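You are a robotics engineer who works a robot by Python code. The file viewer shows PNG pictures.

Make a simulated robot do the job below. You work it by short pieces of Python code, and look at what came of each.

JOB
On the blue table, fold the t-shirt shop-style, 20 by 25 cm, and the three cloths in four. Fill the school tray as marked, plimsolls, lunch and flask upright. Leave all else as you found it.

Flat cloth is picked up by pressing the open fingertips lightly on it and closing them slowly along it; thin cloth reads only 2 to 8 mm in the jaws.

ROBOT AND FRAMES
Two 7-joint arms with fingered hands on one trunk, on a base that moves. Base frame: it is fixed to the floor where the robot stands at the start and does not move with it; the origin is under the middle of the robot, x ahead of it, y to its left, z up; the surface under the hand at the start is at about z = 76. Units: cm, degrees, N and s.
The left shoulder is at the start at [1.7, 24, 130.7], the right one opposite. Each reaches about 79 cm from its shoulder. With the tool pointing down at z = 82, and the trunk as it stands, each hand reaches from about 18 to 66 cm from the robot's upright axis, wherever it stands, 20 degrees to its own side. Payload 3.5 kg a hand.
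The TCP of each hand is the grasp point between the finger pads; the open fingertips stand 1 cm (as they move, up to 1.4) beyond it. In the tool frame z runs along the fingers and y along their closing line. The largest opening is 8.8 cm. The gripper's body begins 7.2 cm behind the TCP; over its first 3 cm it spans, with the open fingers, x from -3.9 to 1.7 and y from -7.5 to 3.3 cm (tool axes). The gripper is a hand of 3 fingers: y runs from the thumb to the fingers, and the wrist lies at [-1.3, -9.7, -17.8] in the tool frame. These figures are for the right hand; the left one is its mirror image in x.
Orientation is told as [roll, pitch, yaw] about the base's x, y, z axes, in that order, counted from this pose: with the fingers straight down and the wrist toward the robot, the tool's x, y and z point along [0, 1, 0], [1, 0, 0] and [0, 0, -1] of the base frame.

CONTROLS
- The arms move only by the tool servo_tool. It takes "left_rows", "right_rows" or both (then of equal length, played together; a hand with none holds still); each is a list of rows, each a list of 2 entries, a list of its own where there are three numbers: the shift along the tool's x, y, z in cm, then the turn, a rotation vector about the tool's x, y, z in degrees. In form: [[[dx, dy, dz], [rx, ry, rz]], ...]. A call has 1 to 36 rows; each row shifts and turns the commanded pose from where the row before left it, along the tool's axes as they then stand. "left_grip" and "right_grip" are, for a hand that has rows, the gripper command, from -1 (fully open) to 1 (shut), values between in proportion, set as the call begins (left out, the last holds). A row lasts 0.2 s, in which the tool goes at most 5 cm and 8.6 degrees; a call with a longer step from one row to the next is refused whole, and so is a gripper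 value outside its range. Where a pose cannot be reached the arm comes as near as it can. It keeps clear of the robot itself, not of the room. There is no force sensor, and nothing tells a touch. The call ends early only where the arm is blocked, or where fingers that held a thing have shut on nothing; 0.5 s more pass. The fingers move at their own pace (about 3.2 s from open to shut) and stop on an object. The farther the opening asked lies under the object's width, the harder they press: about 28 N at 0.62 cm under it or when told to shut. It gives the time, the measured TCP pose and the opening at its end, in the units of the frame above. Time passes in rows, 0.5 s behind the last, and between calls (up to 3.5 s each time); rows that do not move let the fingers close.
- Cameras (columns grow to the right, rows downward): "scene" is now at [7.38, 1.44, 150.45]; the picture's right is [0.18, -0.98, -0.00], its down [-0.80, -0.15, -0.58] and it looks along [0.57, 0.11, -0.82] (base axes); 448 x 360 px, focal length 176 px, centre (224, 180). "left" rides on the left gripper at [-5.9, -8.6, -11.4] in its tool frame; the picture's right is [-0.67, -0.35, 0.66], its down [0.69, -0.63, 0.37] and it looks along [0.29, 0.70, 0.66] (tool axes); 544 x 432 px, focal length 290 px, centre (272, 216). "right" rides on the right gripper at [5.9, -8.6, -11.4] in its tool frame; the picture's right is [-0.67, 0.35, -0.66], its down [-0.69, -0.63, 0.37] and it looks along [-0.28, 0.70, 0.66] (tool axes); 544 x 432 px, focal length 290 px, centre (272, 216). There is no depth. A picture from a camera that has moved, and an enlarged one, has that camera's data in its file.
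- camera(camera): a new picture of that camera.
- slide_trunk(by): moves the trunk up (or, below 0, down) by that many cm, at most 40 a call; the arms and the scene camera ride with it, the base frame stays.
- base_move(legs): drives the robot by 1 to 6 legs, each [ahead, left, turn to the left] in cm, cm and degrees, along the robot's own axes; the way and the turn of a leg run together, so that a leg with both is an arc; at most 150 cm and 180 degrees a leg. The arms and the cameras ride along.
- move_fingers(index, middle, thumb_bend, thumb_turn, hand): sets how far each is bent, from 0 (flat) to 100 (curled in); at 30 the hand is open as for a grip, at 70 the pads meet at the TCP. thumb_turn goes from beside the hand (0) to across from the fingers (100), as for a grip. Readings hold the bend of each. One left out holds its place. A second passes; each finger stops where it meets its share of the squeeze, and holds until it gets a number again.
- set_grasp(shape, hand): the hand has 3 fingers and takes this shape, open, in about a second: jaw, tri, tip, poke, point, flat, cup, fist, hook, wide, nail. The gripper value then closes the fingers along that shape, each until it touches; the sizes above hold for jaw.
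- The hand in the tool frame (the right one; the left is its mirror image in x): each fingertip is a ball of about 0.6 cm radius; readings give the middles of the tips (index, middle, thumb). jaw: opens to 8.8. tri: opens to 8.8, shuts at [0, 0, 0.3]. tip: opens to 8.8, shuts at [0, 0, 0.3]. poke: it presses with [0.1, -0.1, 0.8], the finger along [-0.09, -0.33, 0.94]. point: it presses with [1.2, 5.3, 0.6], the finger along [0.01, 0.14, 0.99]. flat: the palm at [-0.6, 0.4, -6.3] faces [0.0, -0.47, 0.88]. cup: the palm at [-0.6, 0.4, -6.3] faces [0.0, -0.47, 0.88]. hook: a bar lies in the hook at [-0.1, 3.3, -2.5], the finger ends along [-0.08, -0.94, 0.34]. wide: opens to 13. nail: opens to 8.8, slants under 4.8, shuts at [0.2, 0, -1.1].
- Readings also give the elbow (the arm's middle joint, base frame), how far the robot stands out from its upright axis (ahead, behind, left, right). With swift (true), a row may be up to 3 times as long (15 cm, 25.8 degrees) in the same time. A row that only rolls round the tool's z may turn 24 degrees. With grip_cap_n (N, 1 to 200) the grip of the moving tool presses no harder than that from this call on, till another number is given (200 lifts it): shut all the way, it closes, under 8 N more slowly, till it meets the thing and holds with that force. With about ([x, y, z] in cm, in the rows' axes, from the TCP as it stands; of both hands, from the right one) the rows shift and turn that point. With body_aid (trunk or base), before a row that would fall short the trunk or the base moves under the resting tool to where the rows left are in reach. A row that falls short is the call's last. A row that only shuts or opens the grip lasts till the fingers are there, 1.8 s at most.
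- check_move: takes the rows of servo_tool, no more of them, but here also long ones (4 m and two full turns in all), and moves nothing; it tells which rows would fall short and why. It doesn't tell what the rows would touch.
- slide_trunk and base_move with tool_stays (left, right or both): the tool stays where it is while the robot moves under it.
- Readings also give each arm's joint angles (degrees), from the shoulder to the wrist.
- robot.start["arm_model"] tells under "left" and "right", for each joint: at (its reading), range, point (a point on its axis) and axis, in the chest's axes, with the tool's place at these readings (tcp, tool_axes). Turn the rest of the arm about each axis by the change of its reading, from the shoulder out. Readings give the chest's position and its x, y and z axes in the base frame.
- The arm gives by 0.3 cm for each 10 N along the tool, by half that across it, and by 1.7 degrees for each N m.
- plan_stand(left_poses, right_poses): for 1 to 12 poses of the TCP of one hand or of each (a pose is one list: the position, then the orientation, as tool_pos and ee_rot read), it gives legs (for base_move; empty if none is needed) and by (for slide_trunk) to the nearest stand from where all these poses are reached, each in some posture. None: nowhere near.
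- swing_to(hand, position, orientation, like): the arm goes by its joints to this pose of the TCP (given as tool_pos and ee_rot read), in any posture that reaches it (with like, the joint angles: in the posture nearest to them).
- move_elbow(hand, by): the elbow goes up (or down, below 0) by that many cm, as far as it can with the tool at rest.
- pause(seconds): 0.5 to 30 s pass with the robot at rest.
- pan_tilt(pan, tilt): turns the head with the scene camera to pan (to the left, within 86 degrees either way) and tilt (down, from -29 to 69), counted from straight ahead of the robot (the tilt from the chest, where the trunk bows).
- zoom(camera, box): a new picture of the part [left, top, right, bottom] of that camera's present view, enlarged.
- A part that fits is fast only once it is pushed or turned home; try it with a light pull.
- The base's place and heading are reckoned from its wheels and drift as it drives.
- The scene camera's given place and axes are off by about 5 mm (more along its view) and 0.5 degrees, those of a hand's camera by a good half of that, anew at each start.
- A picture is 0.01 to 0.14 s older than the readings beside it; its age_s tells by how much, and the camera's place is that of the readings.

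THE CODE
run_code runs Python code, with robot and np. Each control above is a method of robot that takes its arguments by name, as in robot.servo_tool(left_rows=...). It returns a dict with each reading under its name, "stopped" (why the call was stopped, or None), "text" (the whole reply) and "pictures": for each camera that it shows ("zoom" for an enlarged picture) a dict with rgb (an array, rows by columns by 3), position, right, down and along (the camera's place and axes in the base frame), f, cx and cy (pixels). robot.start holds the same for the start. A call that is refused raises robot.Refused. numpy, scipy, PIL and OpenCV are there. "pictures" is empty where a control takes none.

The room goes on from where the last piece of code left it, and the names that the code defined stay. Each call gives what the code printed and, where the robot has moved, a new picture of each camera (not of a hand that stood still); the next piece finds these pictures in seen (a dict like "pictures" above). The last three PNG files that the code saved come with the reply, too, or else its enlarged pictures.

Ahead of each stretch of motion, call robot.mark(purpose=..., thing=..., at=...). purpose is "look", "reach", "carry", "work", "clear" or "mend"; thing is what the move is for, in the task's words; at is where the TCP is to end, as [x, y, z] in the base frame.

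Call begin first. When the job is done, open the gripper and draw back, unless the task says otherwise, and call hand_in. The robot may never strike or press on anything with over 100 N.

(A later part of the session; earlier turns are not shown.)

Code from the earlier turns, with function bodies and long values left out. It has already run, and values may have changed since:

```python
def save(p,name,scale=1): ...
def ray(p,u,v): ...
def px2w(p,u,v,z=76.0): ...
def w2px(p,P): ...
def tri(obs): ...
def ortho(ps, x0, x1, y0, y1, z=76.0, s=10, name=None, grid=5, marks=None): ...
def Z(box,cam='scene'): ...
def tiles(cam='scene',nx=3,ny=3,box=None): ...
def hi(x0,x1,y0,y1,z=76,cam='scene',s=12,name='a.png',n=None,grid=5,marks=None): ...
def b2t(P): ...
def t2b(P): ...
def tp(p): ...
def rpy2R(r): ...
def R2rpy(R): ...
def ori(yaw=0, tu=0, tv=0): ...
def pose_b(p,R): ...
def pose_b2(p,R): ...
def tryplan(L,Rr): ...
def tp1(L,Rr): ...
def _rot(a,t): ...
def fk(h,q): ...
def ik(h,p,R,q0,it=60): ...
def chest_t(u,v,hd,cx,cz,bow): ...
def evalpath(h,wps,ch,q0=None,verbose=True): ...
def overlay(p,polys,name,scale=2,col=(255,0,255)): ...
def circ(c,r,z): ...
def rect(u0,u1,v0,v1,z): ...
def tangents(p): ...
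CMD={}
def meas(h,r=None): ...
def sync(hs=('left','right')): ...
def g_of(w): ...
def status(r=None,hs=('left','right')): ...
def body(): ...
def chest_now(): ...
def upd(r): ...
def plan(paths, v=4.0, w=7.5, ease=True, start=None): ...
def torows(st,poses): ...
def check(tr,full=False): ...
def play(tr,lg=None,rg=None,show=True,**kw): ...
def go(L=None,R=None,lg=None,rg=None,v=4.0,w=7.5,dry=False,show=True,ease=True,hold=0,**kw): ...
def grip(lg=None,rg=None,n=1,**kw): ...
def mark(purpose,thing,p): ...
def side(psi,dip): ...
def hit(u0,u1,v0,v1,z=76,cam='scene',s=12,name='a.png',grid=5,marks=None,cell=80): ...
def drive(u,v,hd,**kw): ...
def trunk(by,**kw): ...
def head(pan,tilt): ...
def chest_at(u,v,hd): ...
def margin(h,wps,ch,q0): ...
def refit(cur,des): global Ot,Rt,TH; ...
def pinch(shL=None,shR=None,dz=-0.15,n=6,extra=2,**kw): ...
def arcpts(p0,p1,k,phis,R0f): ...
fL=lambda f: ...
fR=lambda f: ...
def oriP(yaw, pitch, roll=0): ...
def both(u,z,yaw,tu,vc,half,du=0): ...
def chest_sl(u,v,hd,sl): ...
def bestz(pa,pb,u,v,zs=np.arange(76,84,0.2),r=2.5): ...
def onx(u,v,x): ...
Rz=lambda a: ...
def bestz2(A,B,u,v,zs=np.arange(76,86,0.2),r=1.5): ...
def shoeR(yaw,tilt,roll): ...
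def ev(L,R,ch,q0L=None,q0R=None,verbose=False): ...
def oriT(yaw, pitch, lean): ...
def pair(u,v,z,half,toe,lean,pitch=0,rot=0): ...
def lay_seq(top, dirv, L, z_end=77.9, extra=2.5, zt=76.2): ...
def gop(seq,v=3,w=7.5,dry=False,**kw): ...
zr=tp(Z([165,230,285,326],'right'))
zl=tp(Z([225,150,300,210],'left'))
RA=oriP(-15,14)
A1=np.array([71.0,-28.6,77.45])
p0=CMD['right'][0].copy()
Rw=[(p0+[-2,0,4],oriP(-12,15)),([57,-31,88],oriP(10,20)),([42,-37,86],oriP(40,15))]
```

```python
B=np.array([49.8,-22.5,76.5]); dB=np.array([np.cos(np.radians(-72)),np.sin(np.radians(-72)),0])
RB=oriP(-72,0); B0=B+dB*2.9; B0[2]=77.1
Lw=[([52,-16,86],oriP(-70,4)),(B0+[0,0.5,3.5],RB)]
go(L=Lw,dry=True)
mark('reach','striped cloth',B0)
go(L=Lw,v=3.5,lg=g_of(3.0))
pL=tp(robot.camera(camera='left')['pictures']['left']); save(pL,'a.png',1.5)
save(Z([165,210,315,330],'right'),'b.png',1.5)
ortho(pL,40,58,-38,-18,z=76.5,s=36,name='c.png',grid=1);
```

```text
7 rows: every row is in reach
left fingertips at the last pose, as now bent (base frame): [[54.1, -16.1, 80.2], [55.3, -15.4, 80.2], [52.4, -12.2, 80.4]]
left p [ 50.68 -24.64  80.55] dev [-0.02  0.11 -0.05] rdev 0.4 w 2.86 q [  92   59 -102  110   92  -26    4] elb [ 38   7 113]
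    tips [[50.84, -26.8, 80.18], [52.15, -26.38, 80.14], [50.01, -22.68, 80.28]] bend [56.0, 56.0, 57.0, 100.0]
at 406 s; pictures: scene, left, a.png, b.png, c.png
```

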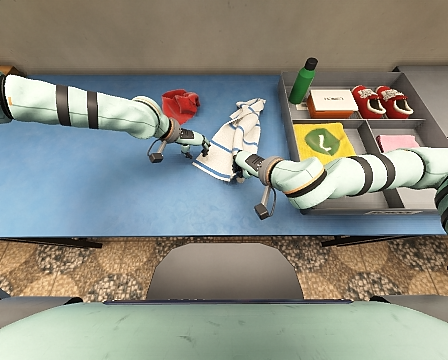

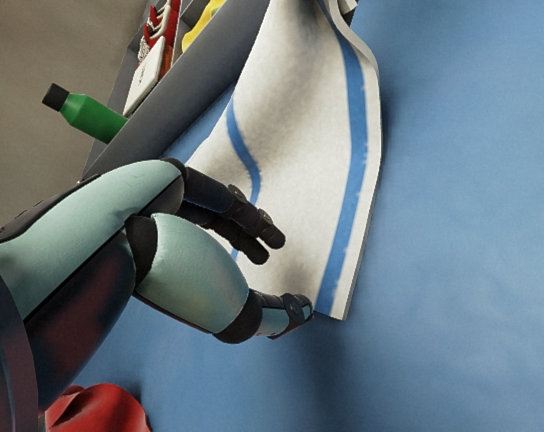

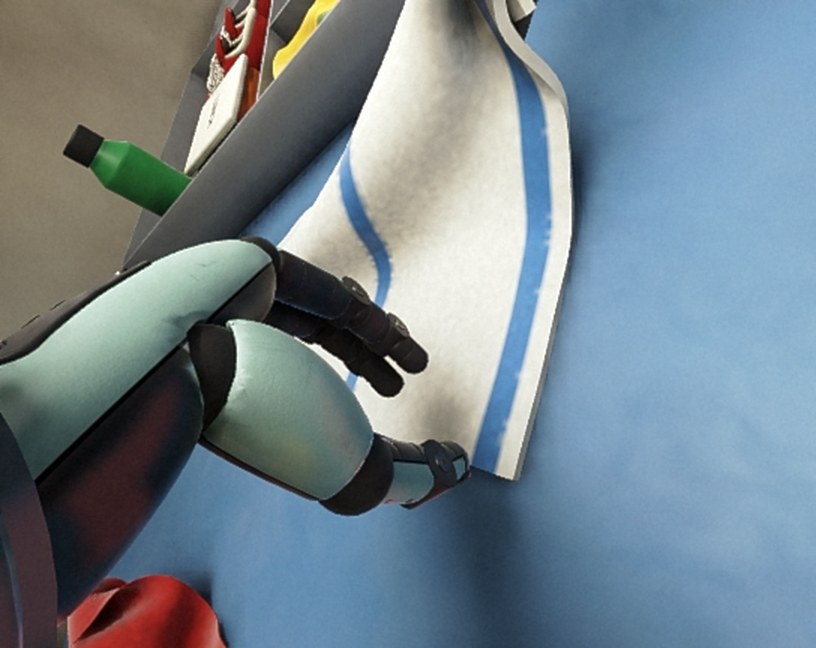

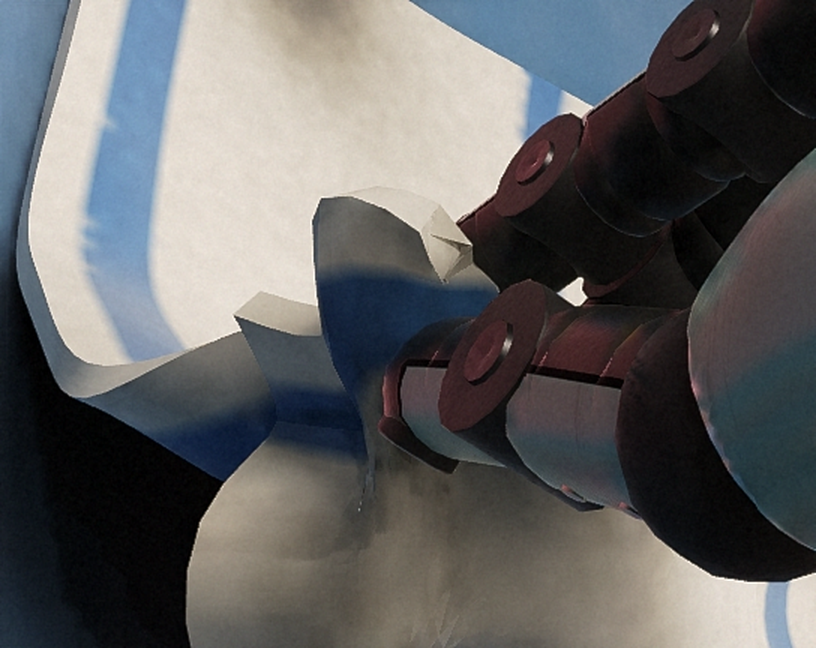

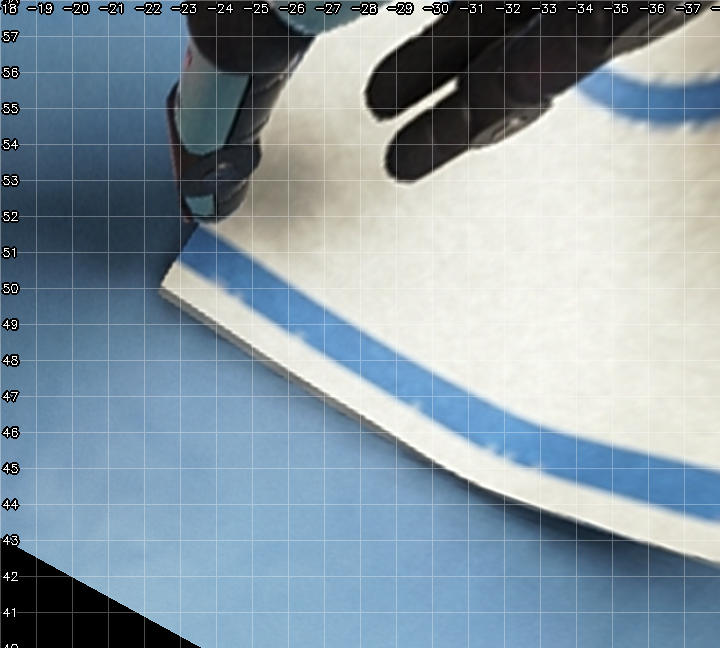

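```python
RB=oriP(-74,0); B0=np.array([50.85,-25.15,77.1])
go(L=[(B0,RB)],v=2.0)
r=pinch(-0.8,None)
mark('work','striped cloth',[41,-42,78])
Rw=[([40.5,-43.5,82],oriP(60,10)),([40.2,-44.5,79.2],oriP(65,8)),([41.5,-41.5,78.0],oriP(65,5))]
go(R=Rw,v=2.5)
save(robot.camera(camera='right')['pictures']['right'],'a.png',1.5)
save(robot.camera(camera='left')['pictures']['left'],'b.png',1.5)
save(Z([190,130,290,210]),'c.png',2)
```

```text
left p [ 50.84 -25.09  77.25] dev [-0.01  0.06  0.15] rdev 0.3 w 2.89 q [  88   55 -102  105   93  -24   -2] elb [ 38   6 111]
    tips [[50.91, -27.16, 76.89], [52.27, -26.8, 76.92], [50.33, -22.99, 77.07]] bend [57.0, 57.0, 56.0, 100.0]
left p [ 50.69 -24.45  77.14] dev [ 0.06 -0.07  0.19] rdev 0.2 w 0.0 q [  87   56 -102  106   93  -24   -3] elb [ 38   7 111]
    tips [[50.08, -24.1, 76.93], [51.64, -24.31, 76.79], [50.9, -24.5, 77.02]] bend [73.0, 72.0, 70.0, 100.0]
right p [ 41.58 -41.39  77.97] dev [ 0.08  0.11 -0.03] rdev 0.3 w 0.0 q [ 69  64 -89 130  44 -38  49] elb [ 34 -78 106]
    tips [[41.29, -40.5, 77.56], [41.93, -42.57, 78.2], [41.13, -41.73, 77.74]] bend [64.0, 76.0, 73.0, 100.0]
at 412 s; pictures: scene, right, left, a.png, b.png, c.png
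```

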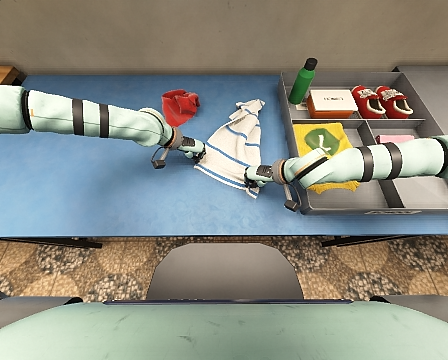

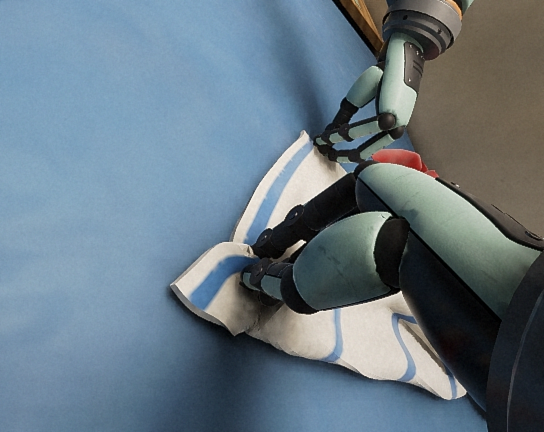

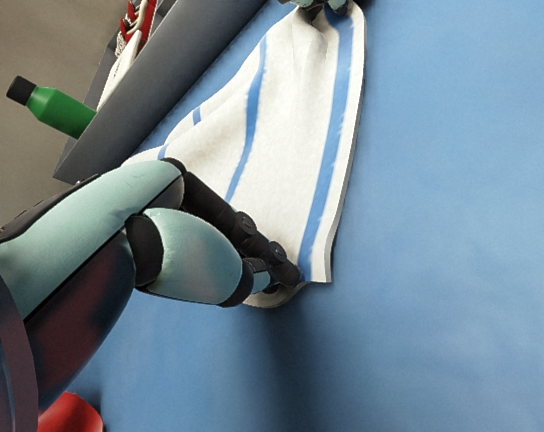

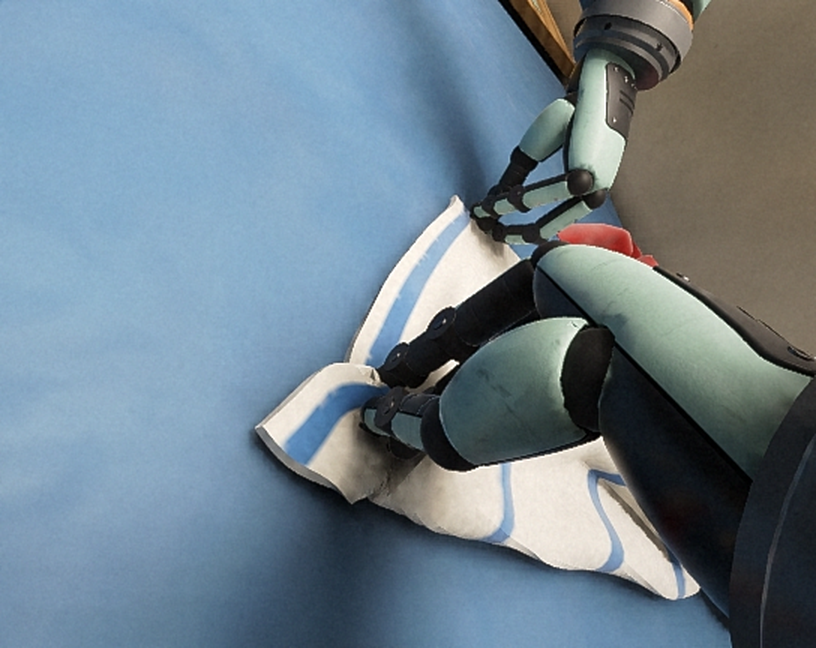

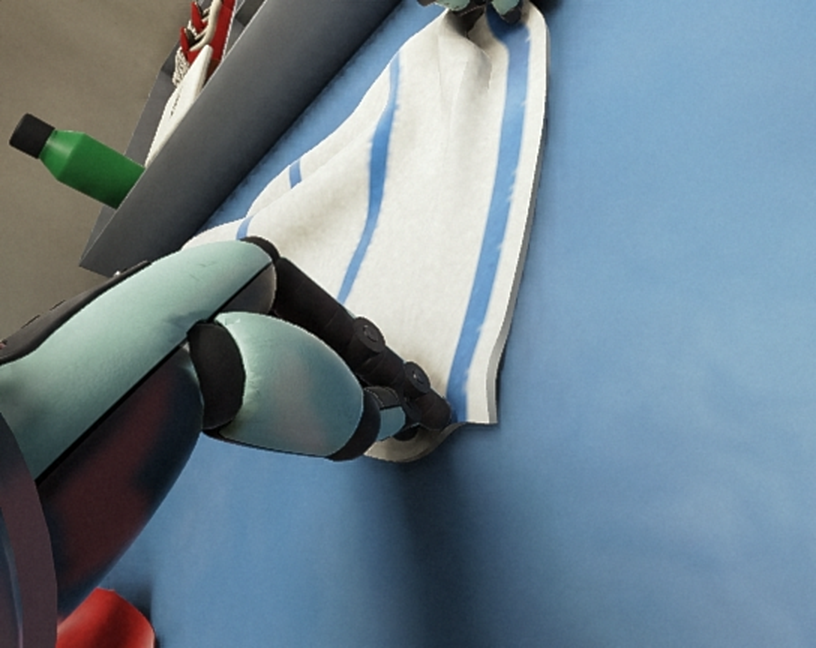

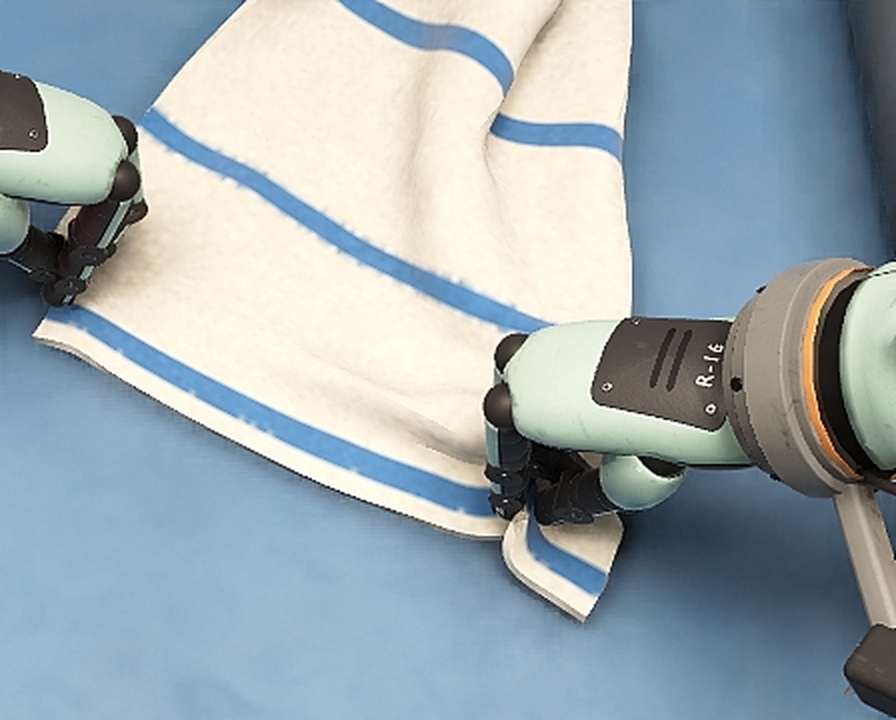

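```python
save(Z([150,220,300,340],'right'),'a.png',1.5)
save(Z([220,220,360,330],'left'),'b.png',1.5)
save(Z([270,110,380,198],'right'),'c.png',1.5)
```

```text
at 412 s; pictures: a.png, b.png, c.png
```

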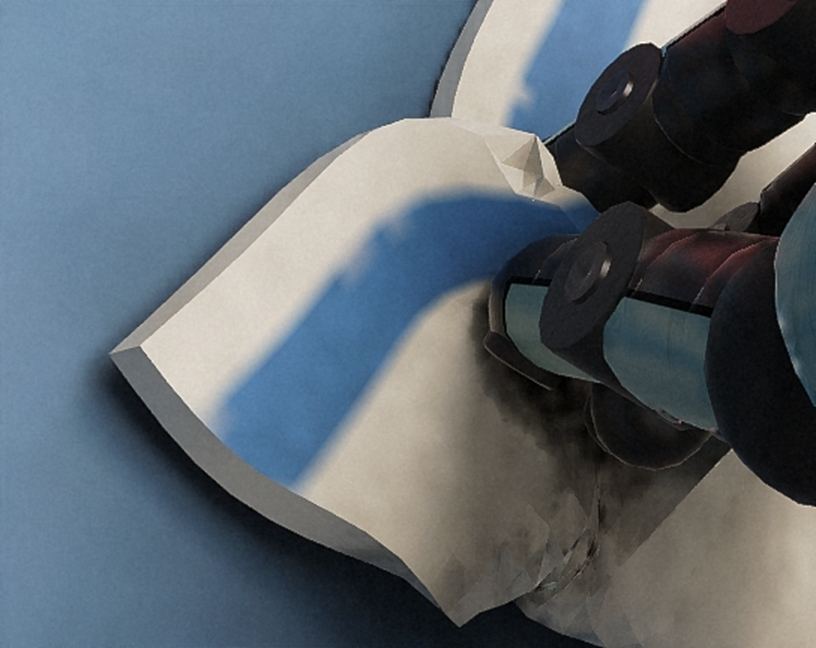

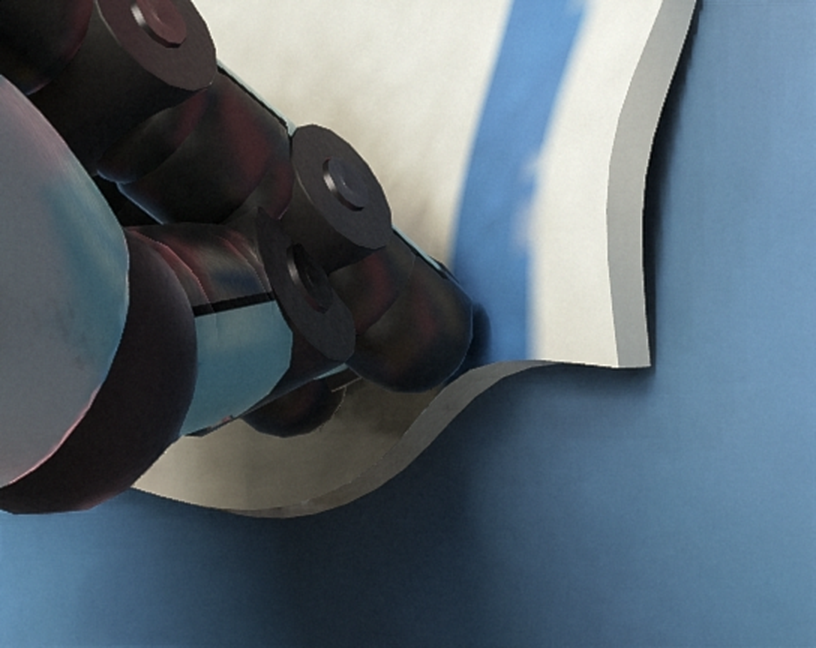

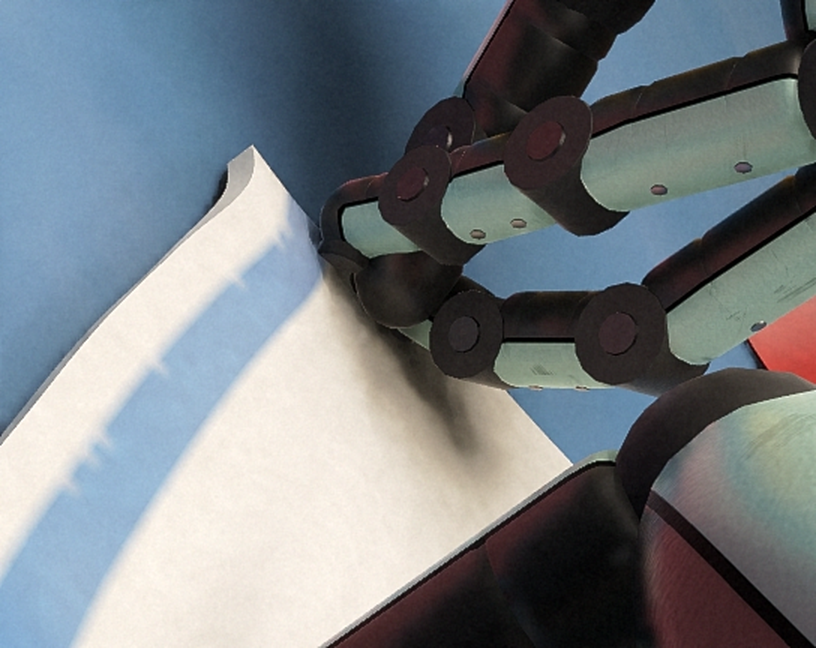

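```python
mark('mend','striped cloth',[50.8,-25,80])
pl,Rl=CMD['left']; pr,Rr=CMD['right']
tr={'left':[(pl+np.array([0,0,min(3.0,0.6*(i+1))]),Rl) for i in range(7)],'right':[(pr+np.array([0,0,[0,0.1,0.4,0.9,1.8,3,4][i]]),Rr) for i in range(7)]}
play(tr,lg=g_of(3.9),rg=g_of(3.9))
pL=tp(robot.camera(camera='left')['pictures']['left']); pR=tp(robot.camera(camera='right')['pictures']['right'])
ortho(pL,42,58,-36,-18,z=76.5,s=36,name='a.png',grid=1)
ortho(pR,32,52,-52,-30,z=76.5,s=32,name='b.png',grid=1)
save(Z([180,125,290,213]),'c.png',2)
```

```text
left p [ 50.64 -24.34  79.9 ] dev [ 0.01  0.04 -0.05] rdev 0.3 w 3.51 q [  90   59 -101  108   96  -27   -2] elb [ 38   7 113]
    tips [[50.81, -26.96, 79.59], [52.18, -26.45, 79.52], [49.91, -21.91, 79.65]] bend [52.0, 52.0, 54.0, 100.0]
right p [ 41.56 -41.39  81.97] dev [ 0.06  0.11 -0.03] rdev 0.3 w 4.02 q [ 75  67 -88 134  51 -40  50] elb [ 34 -79 109]
    tips [[42.2, -38.73, 81.77], [43.49, -39.42, 81.79], [40.54, -43.72, 81.5]] bend [51.0, 52.0, 51.0, 100.0]
at 414 s; pictures: scene, right, left, a.png, b.png, c.png
```

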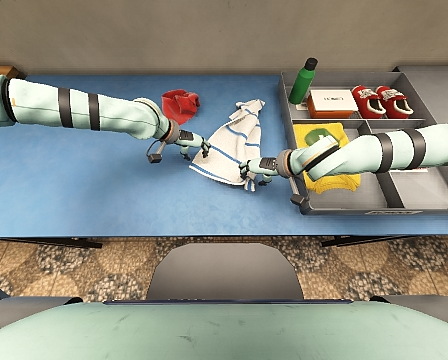

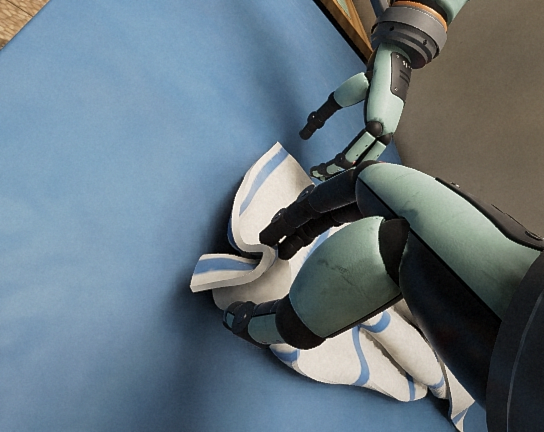

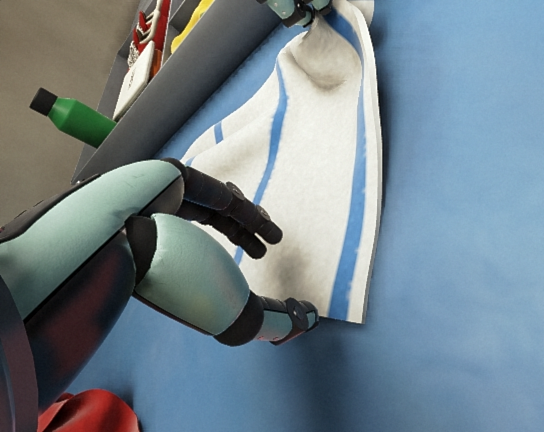

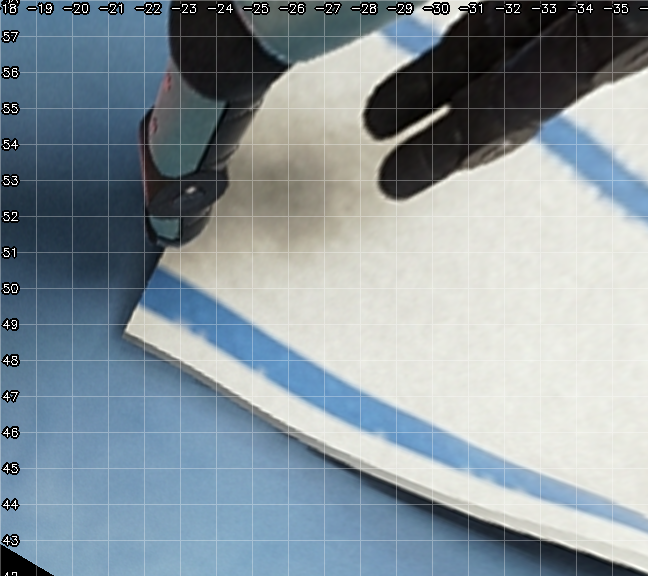

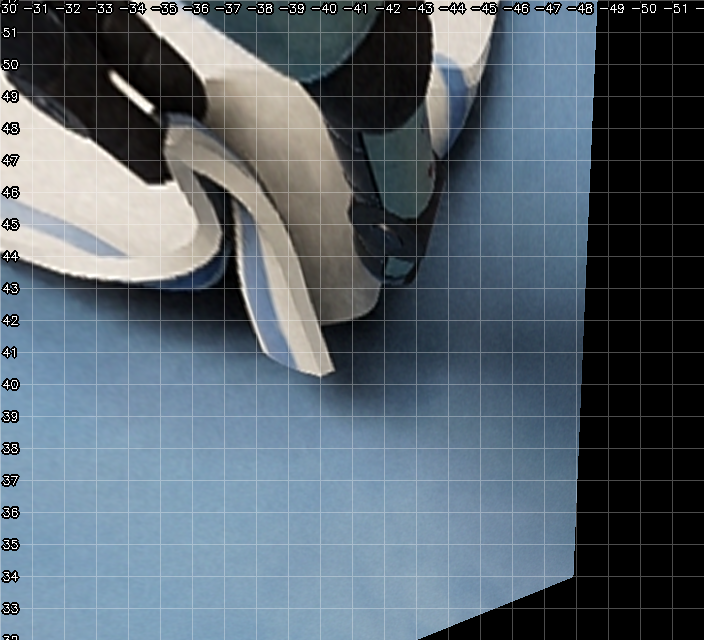

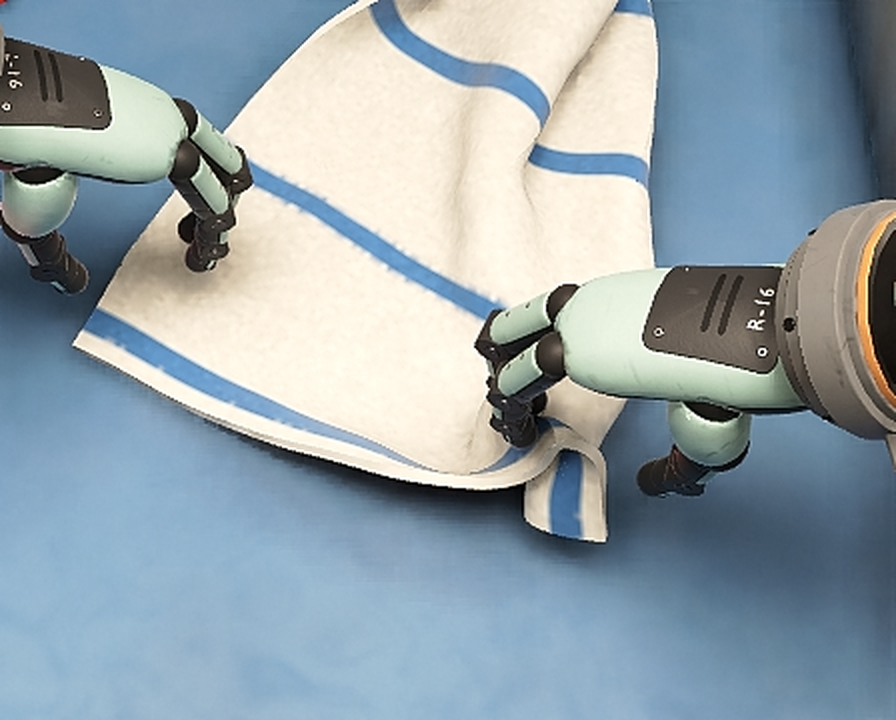

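```python
save(Z([185,190,335,310],'right'),'a.png',1.5)
save(Z([228,162,268,194]),'b.png',2)
save(Z([255,0,385,104],'left'),'c.png',1.5)
```

```text
at 414 s; pictures: a.png, b.png, c.png
```

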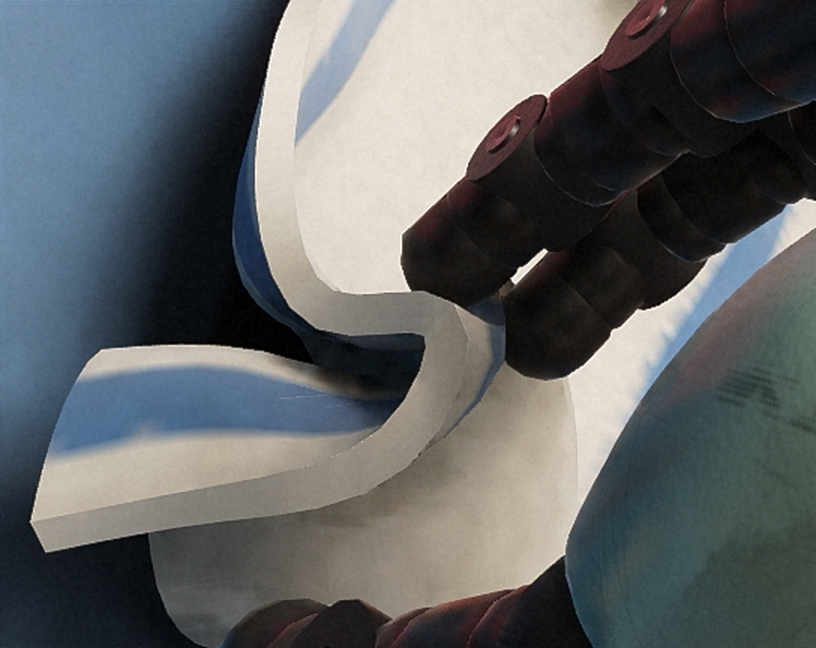

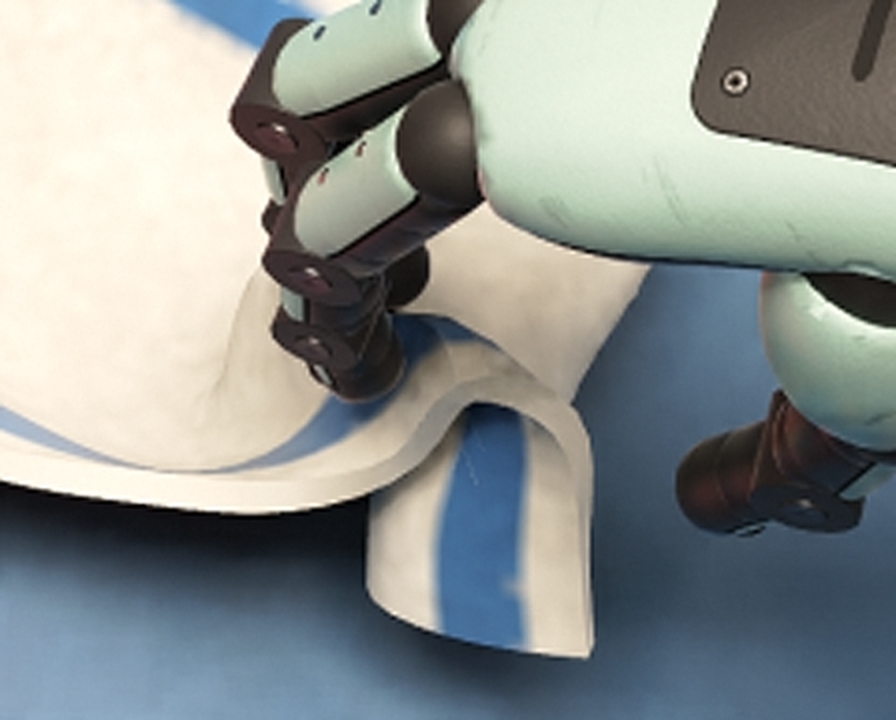

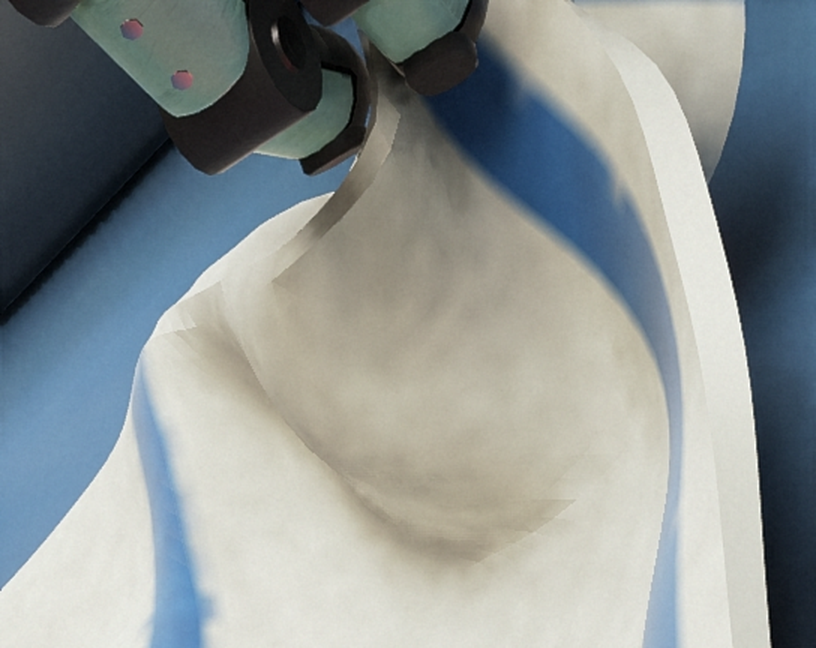

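```python
RB=oriP(-75,3); B0=np.array([49.7,-25.1,77.0])
mark('reach','striped cloth',B0)
go(L=[(B0+[0,0,1.2],RB),(B0,RB)],v=1.5,lg=g_of(3.9))
r=pinch(0,None,dz=-0.1)
save(Z([220,220,400,360],'left'),'b.png',1.5)
save(Z([250,100,390,212],'right'),'c.png',1.5)
```

```text
left p [ 49.7  -25.05  77.31] dev [0.   0.05 0.31] rdev 0.3 w 3.7 q [  85   57 -101  108   90  -22   -3] elb [ 38   7 110]
    tips [[49.84, -27.69, 77.13], [51.22, -27.2, 77.05], [49.01, -22.62, 76.94]] bend [52.0, 52.0, 53.0, 100.0]
left p [ 49.76 -25.05  77.22] dev [0.06 0.05 0.32] rdev 0.2 w 0.0 q [  85   57 -101  108   90  -21   -3] elb [ 38   7 110]
    tips [[49.22, -24.58, 77.18], [50.76, -25.14, 76.87], [49.81, -24.32, 77.09]] bend [74.0, 71.0, 69.0, 100.0]
at 419 s; pictures: scene, left, b.png, c.png
```

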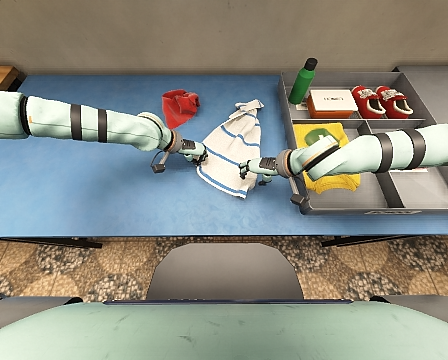

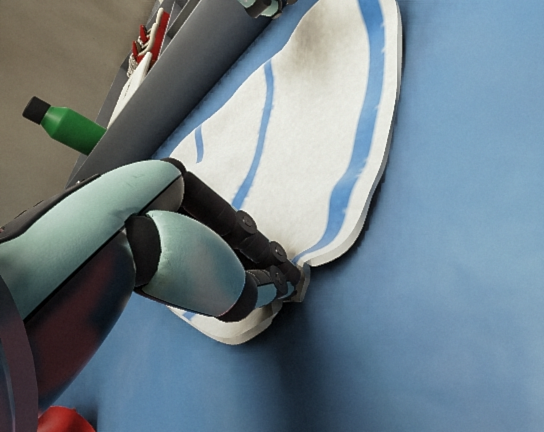

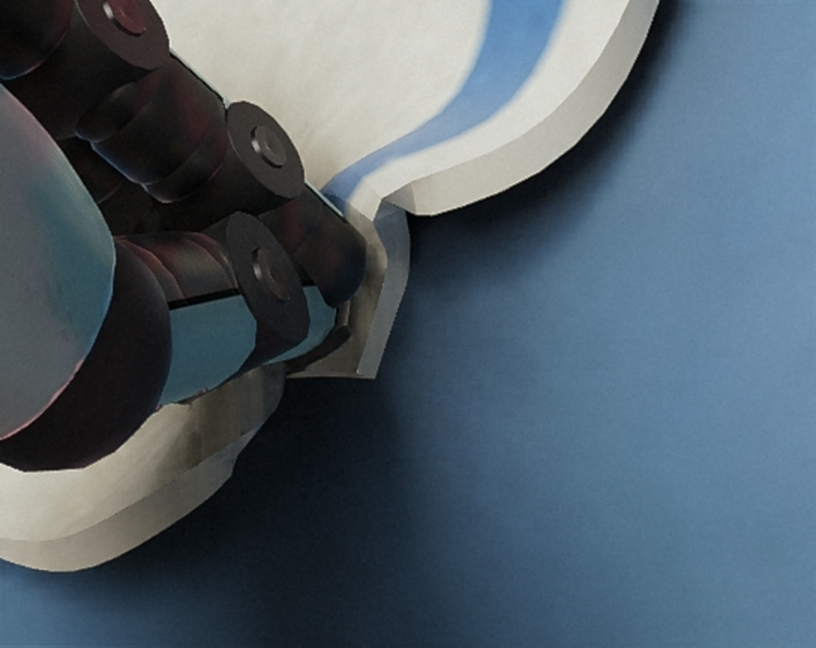

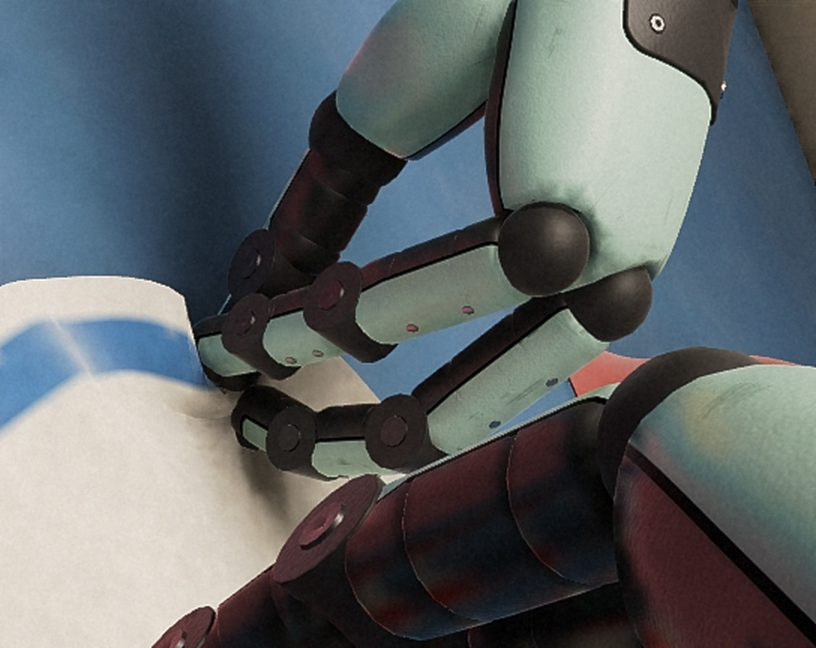

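```python
save(Z([185,135,265,205]),'a.png',2)
save(robot.camera(camera='right')['pictures']['right'],'b.png',1.5)
ts=hit(32,86,-54,-14,z=76.5,s=18,name='c.png',cell=60)
```

```text
at 419 s; pictures: a.png, b.png, c.png
```

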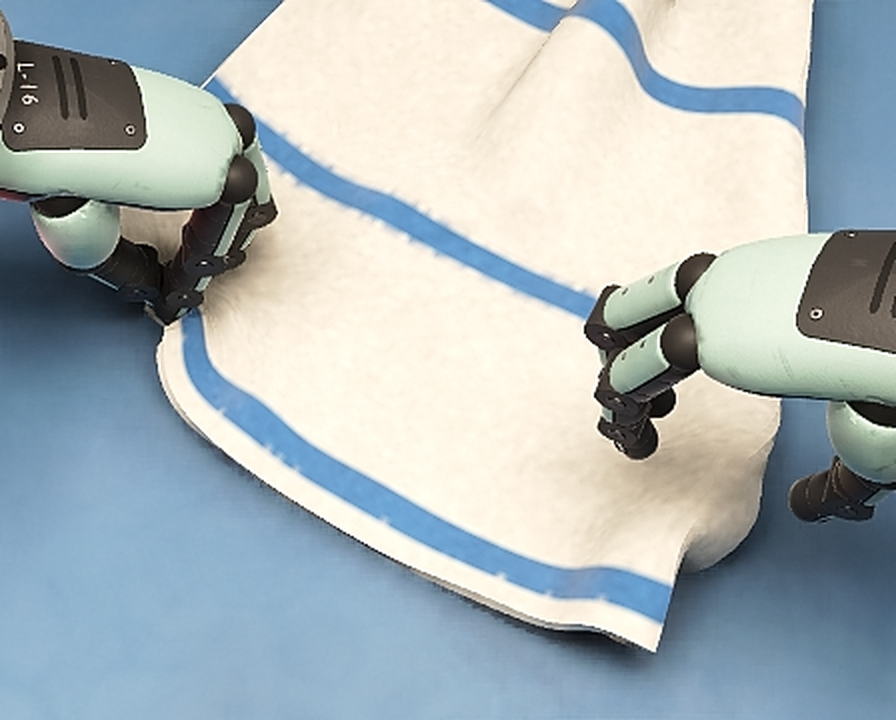

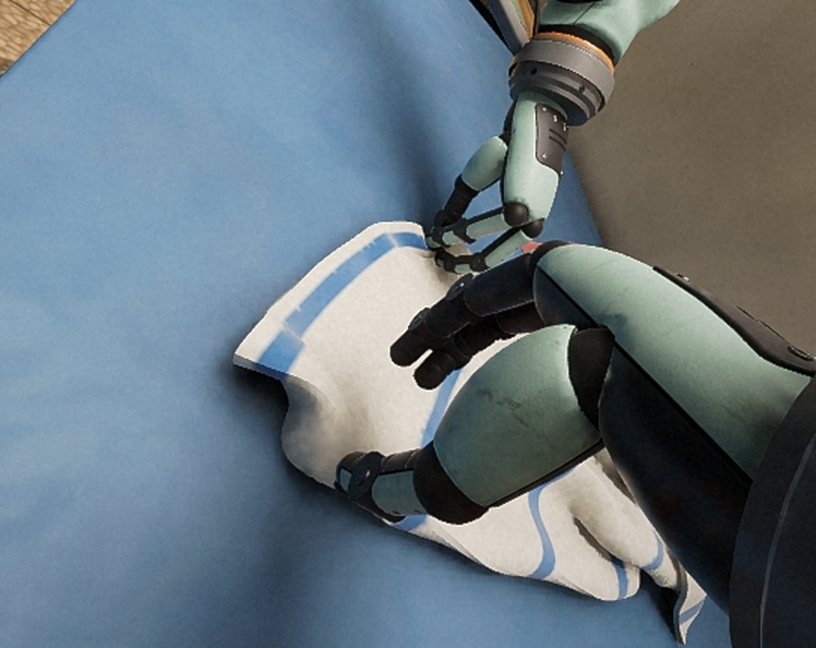

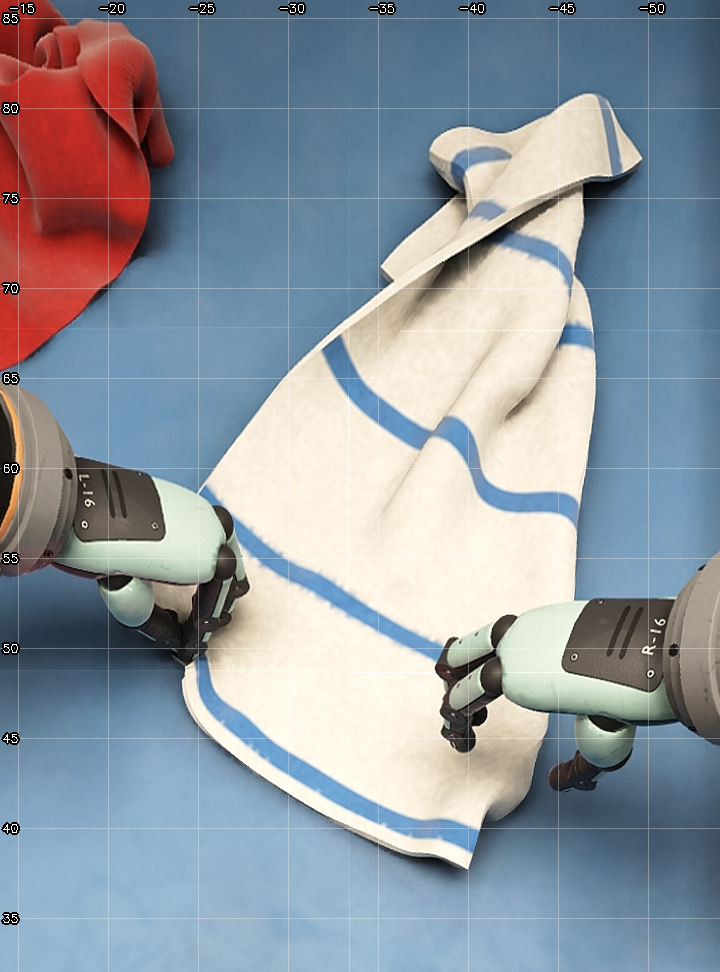

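```python
mark('work','striped cloth',[48,-23,82])
pl,Rl=CMD['left']
RAq=oriP(20,3)
go(L=[(pl+[-0.3,0.5,2.5],Rl),(pl+[-1,1.5,5],Rl)],R=[([40.5,-41,82.5],oriP(45,4)),([39.5,-40.5,82],oriP(25,3))],v=2,rg=g_of(5.0))
save(robot.camera(camera='left')['pictures']['left'],'a.png',1.5)
save(robot.camera(camera='right')['pictures']['right'],'b.png',1.5)
save(Z([180,130,270,205]),'c.png',2)
```

```text
left p [ 48.7  -23.47  81.89] dev [-0.    0.13 -0.01] rdev 0.2 w 0.0 q [  90   64 -101  115   95  -24   -3] elb [ 36  10 114]
    tips [[47.97, -23.45, 81.69], [49.83, -23.5, 81.53], [48.94, -23.21, 81.82]] bend [72.0, 70.0, 74.0, 100.0]
right p [ 39.58 -40.34  82.01] dev [0.08 0.16 0.01] rdev 0.2 w 4.86 q [  65   52  -80  144   50 -101  114] elb [ 36 -74 101]
    tips [[42.14, -38.51, 81.9], [42.77, -39.88, 81.85], [36.65, -41.69, 81.67]] bend [47.0, 48.0, 50.0, 100.0]
at 422 s; pictures: scene, right, left, a.png, b.png, c.png
```

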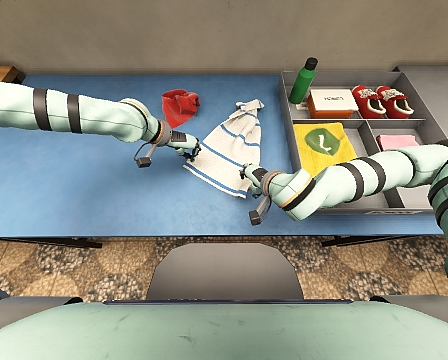

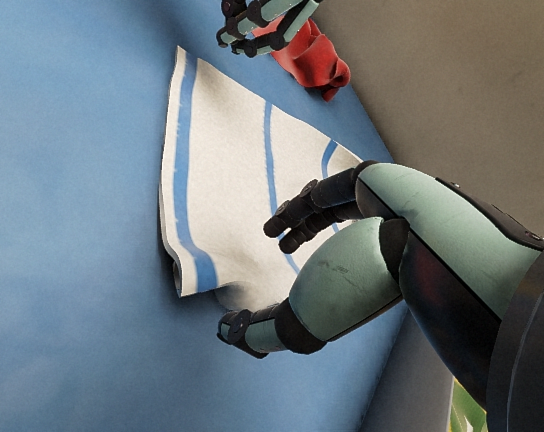

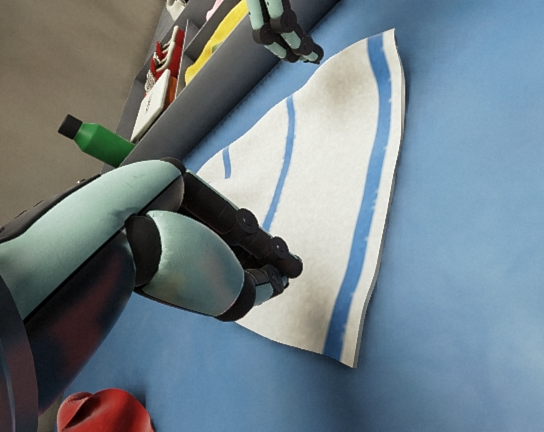

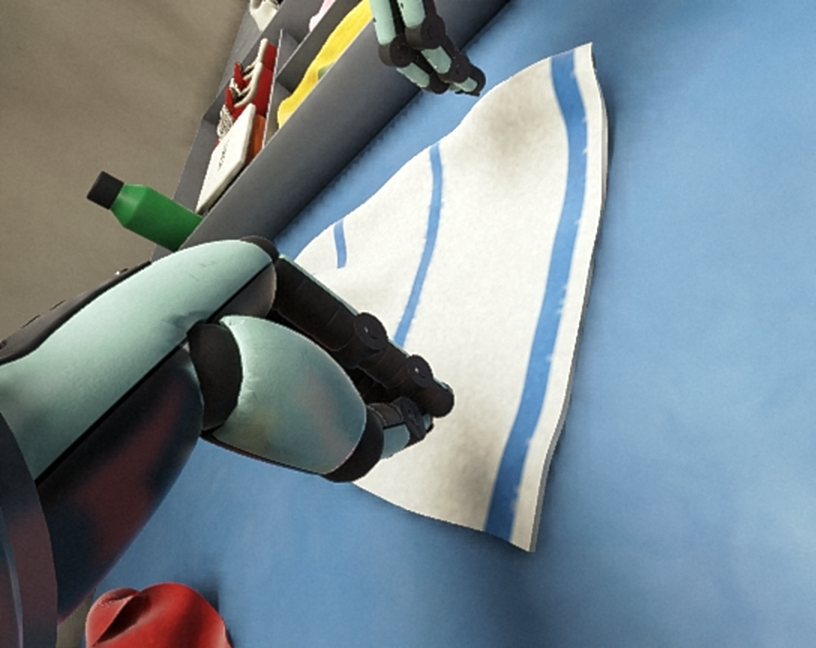

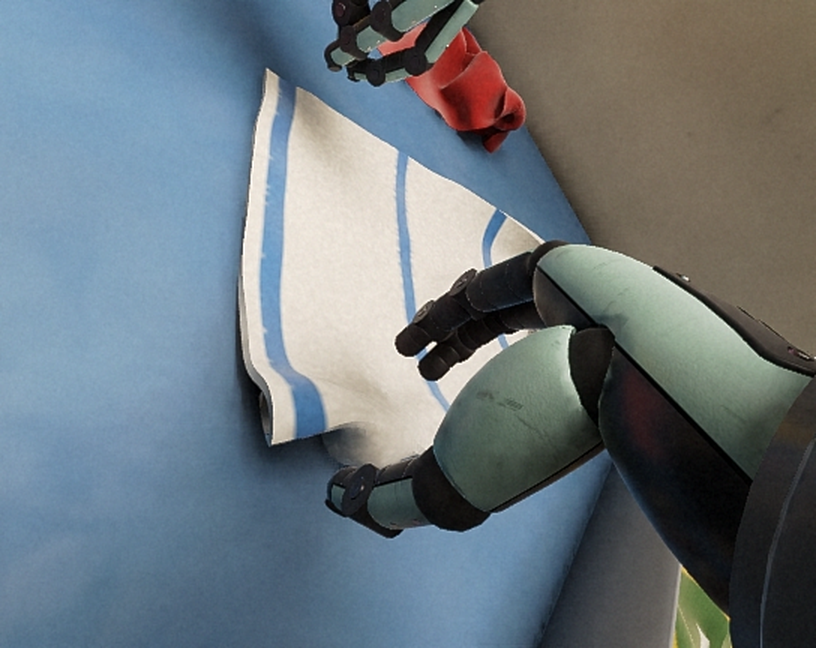

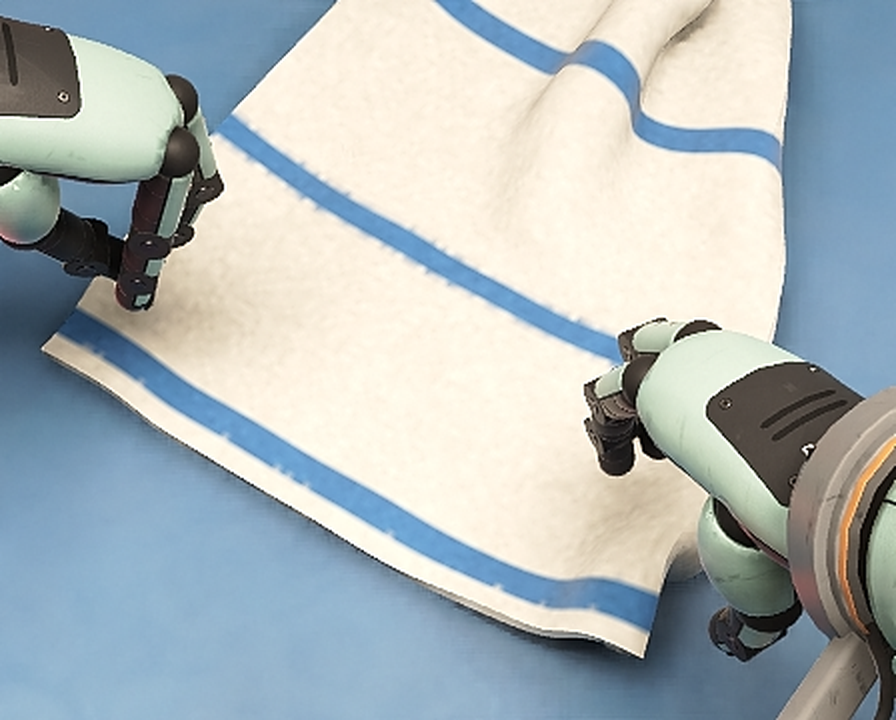

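```python
save(Z([140,220,270,324],'right'),'a.png',1.5)
pL=tp(robot.camera(camera='left')['pictures']['left']); pR=tp(robot.camera(camera='right')['pictures']['right'])
ortho(pL,34,58,-44,-16,z=76.5,s=28,name='b.png',grid=1)
ortho(pR,32,56,-48,-18,z=76.5,s=28,name='c.png',grid=1);
```

```text
at 422 s; pictures: a.png, b.png, c.png
```

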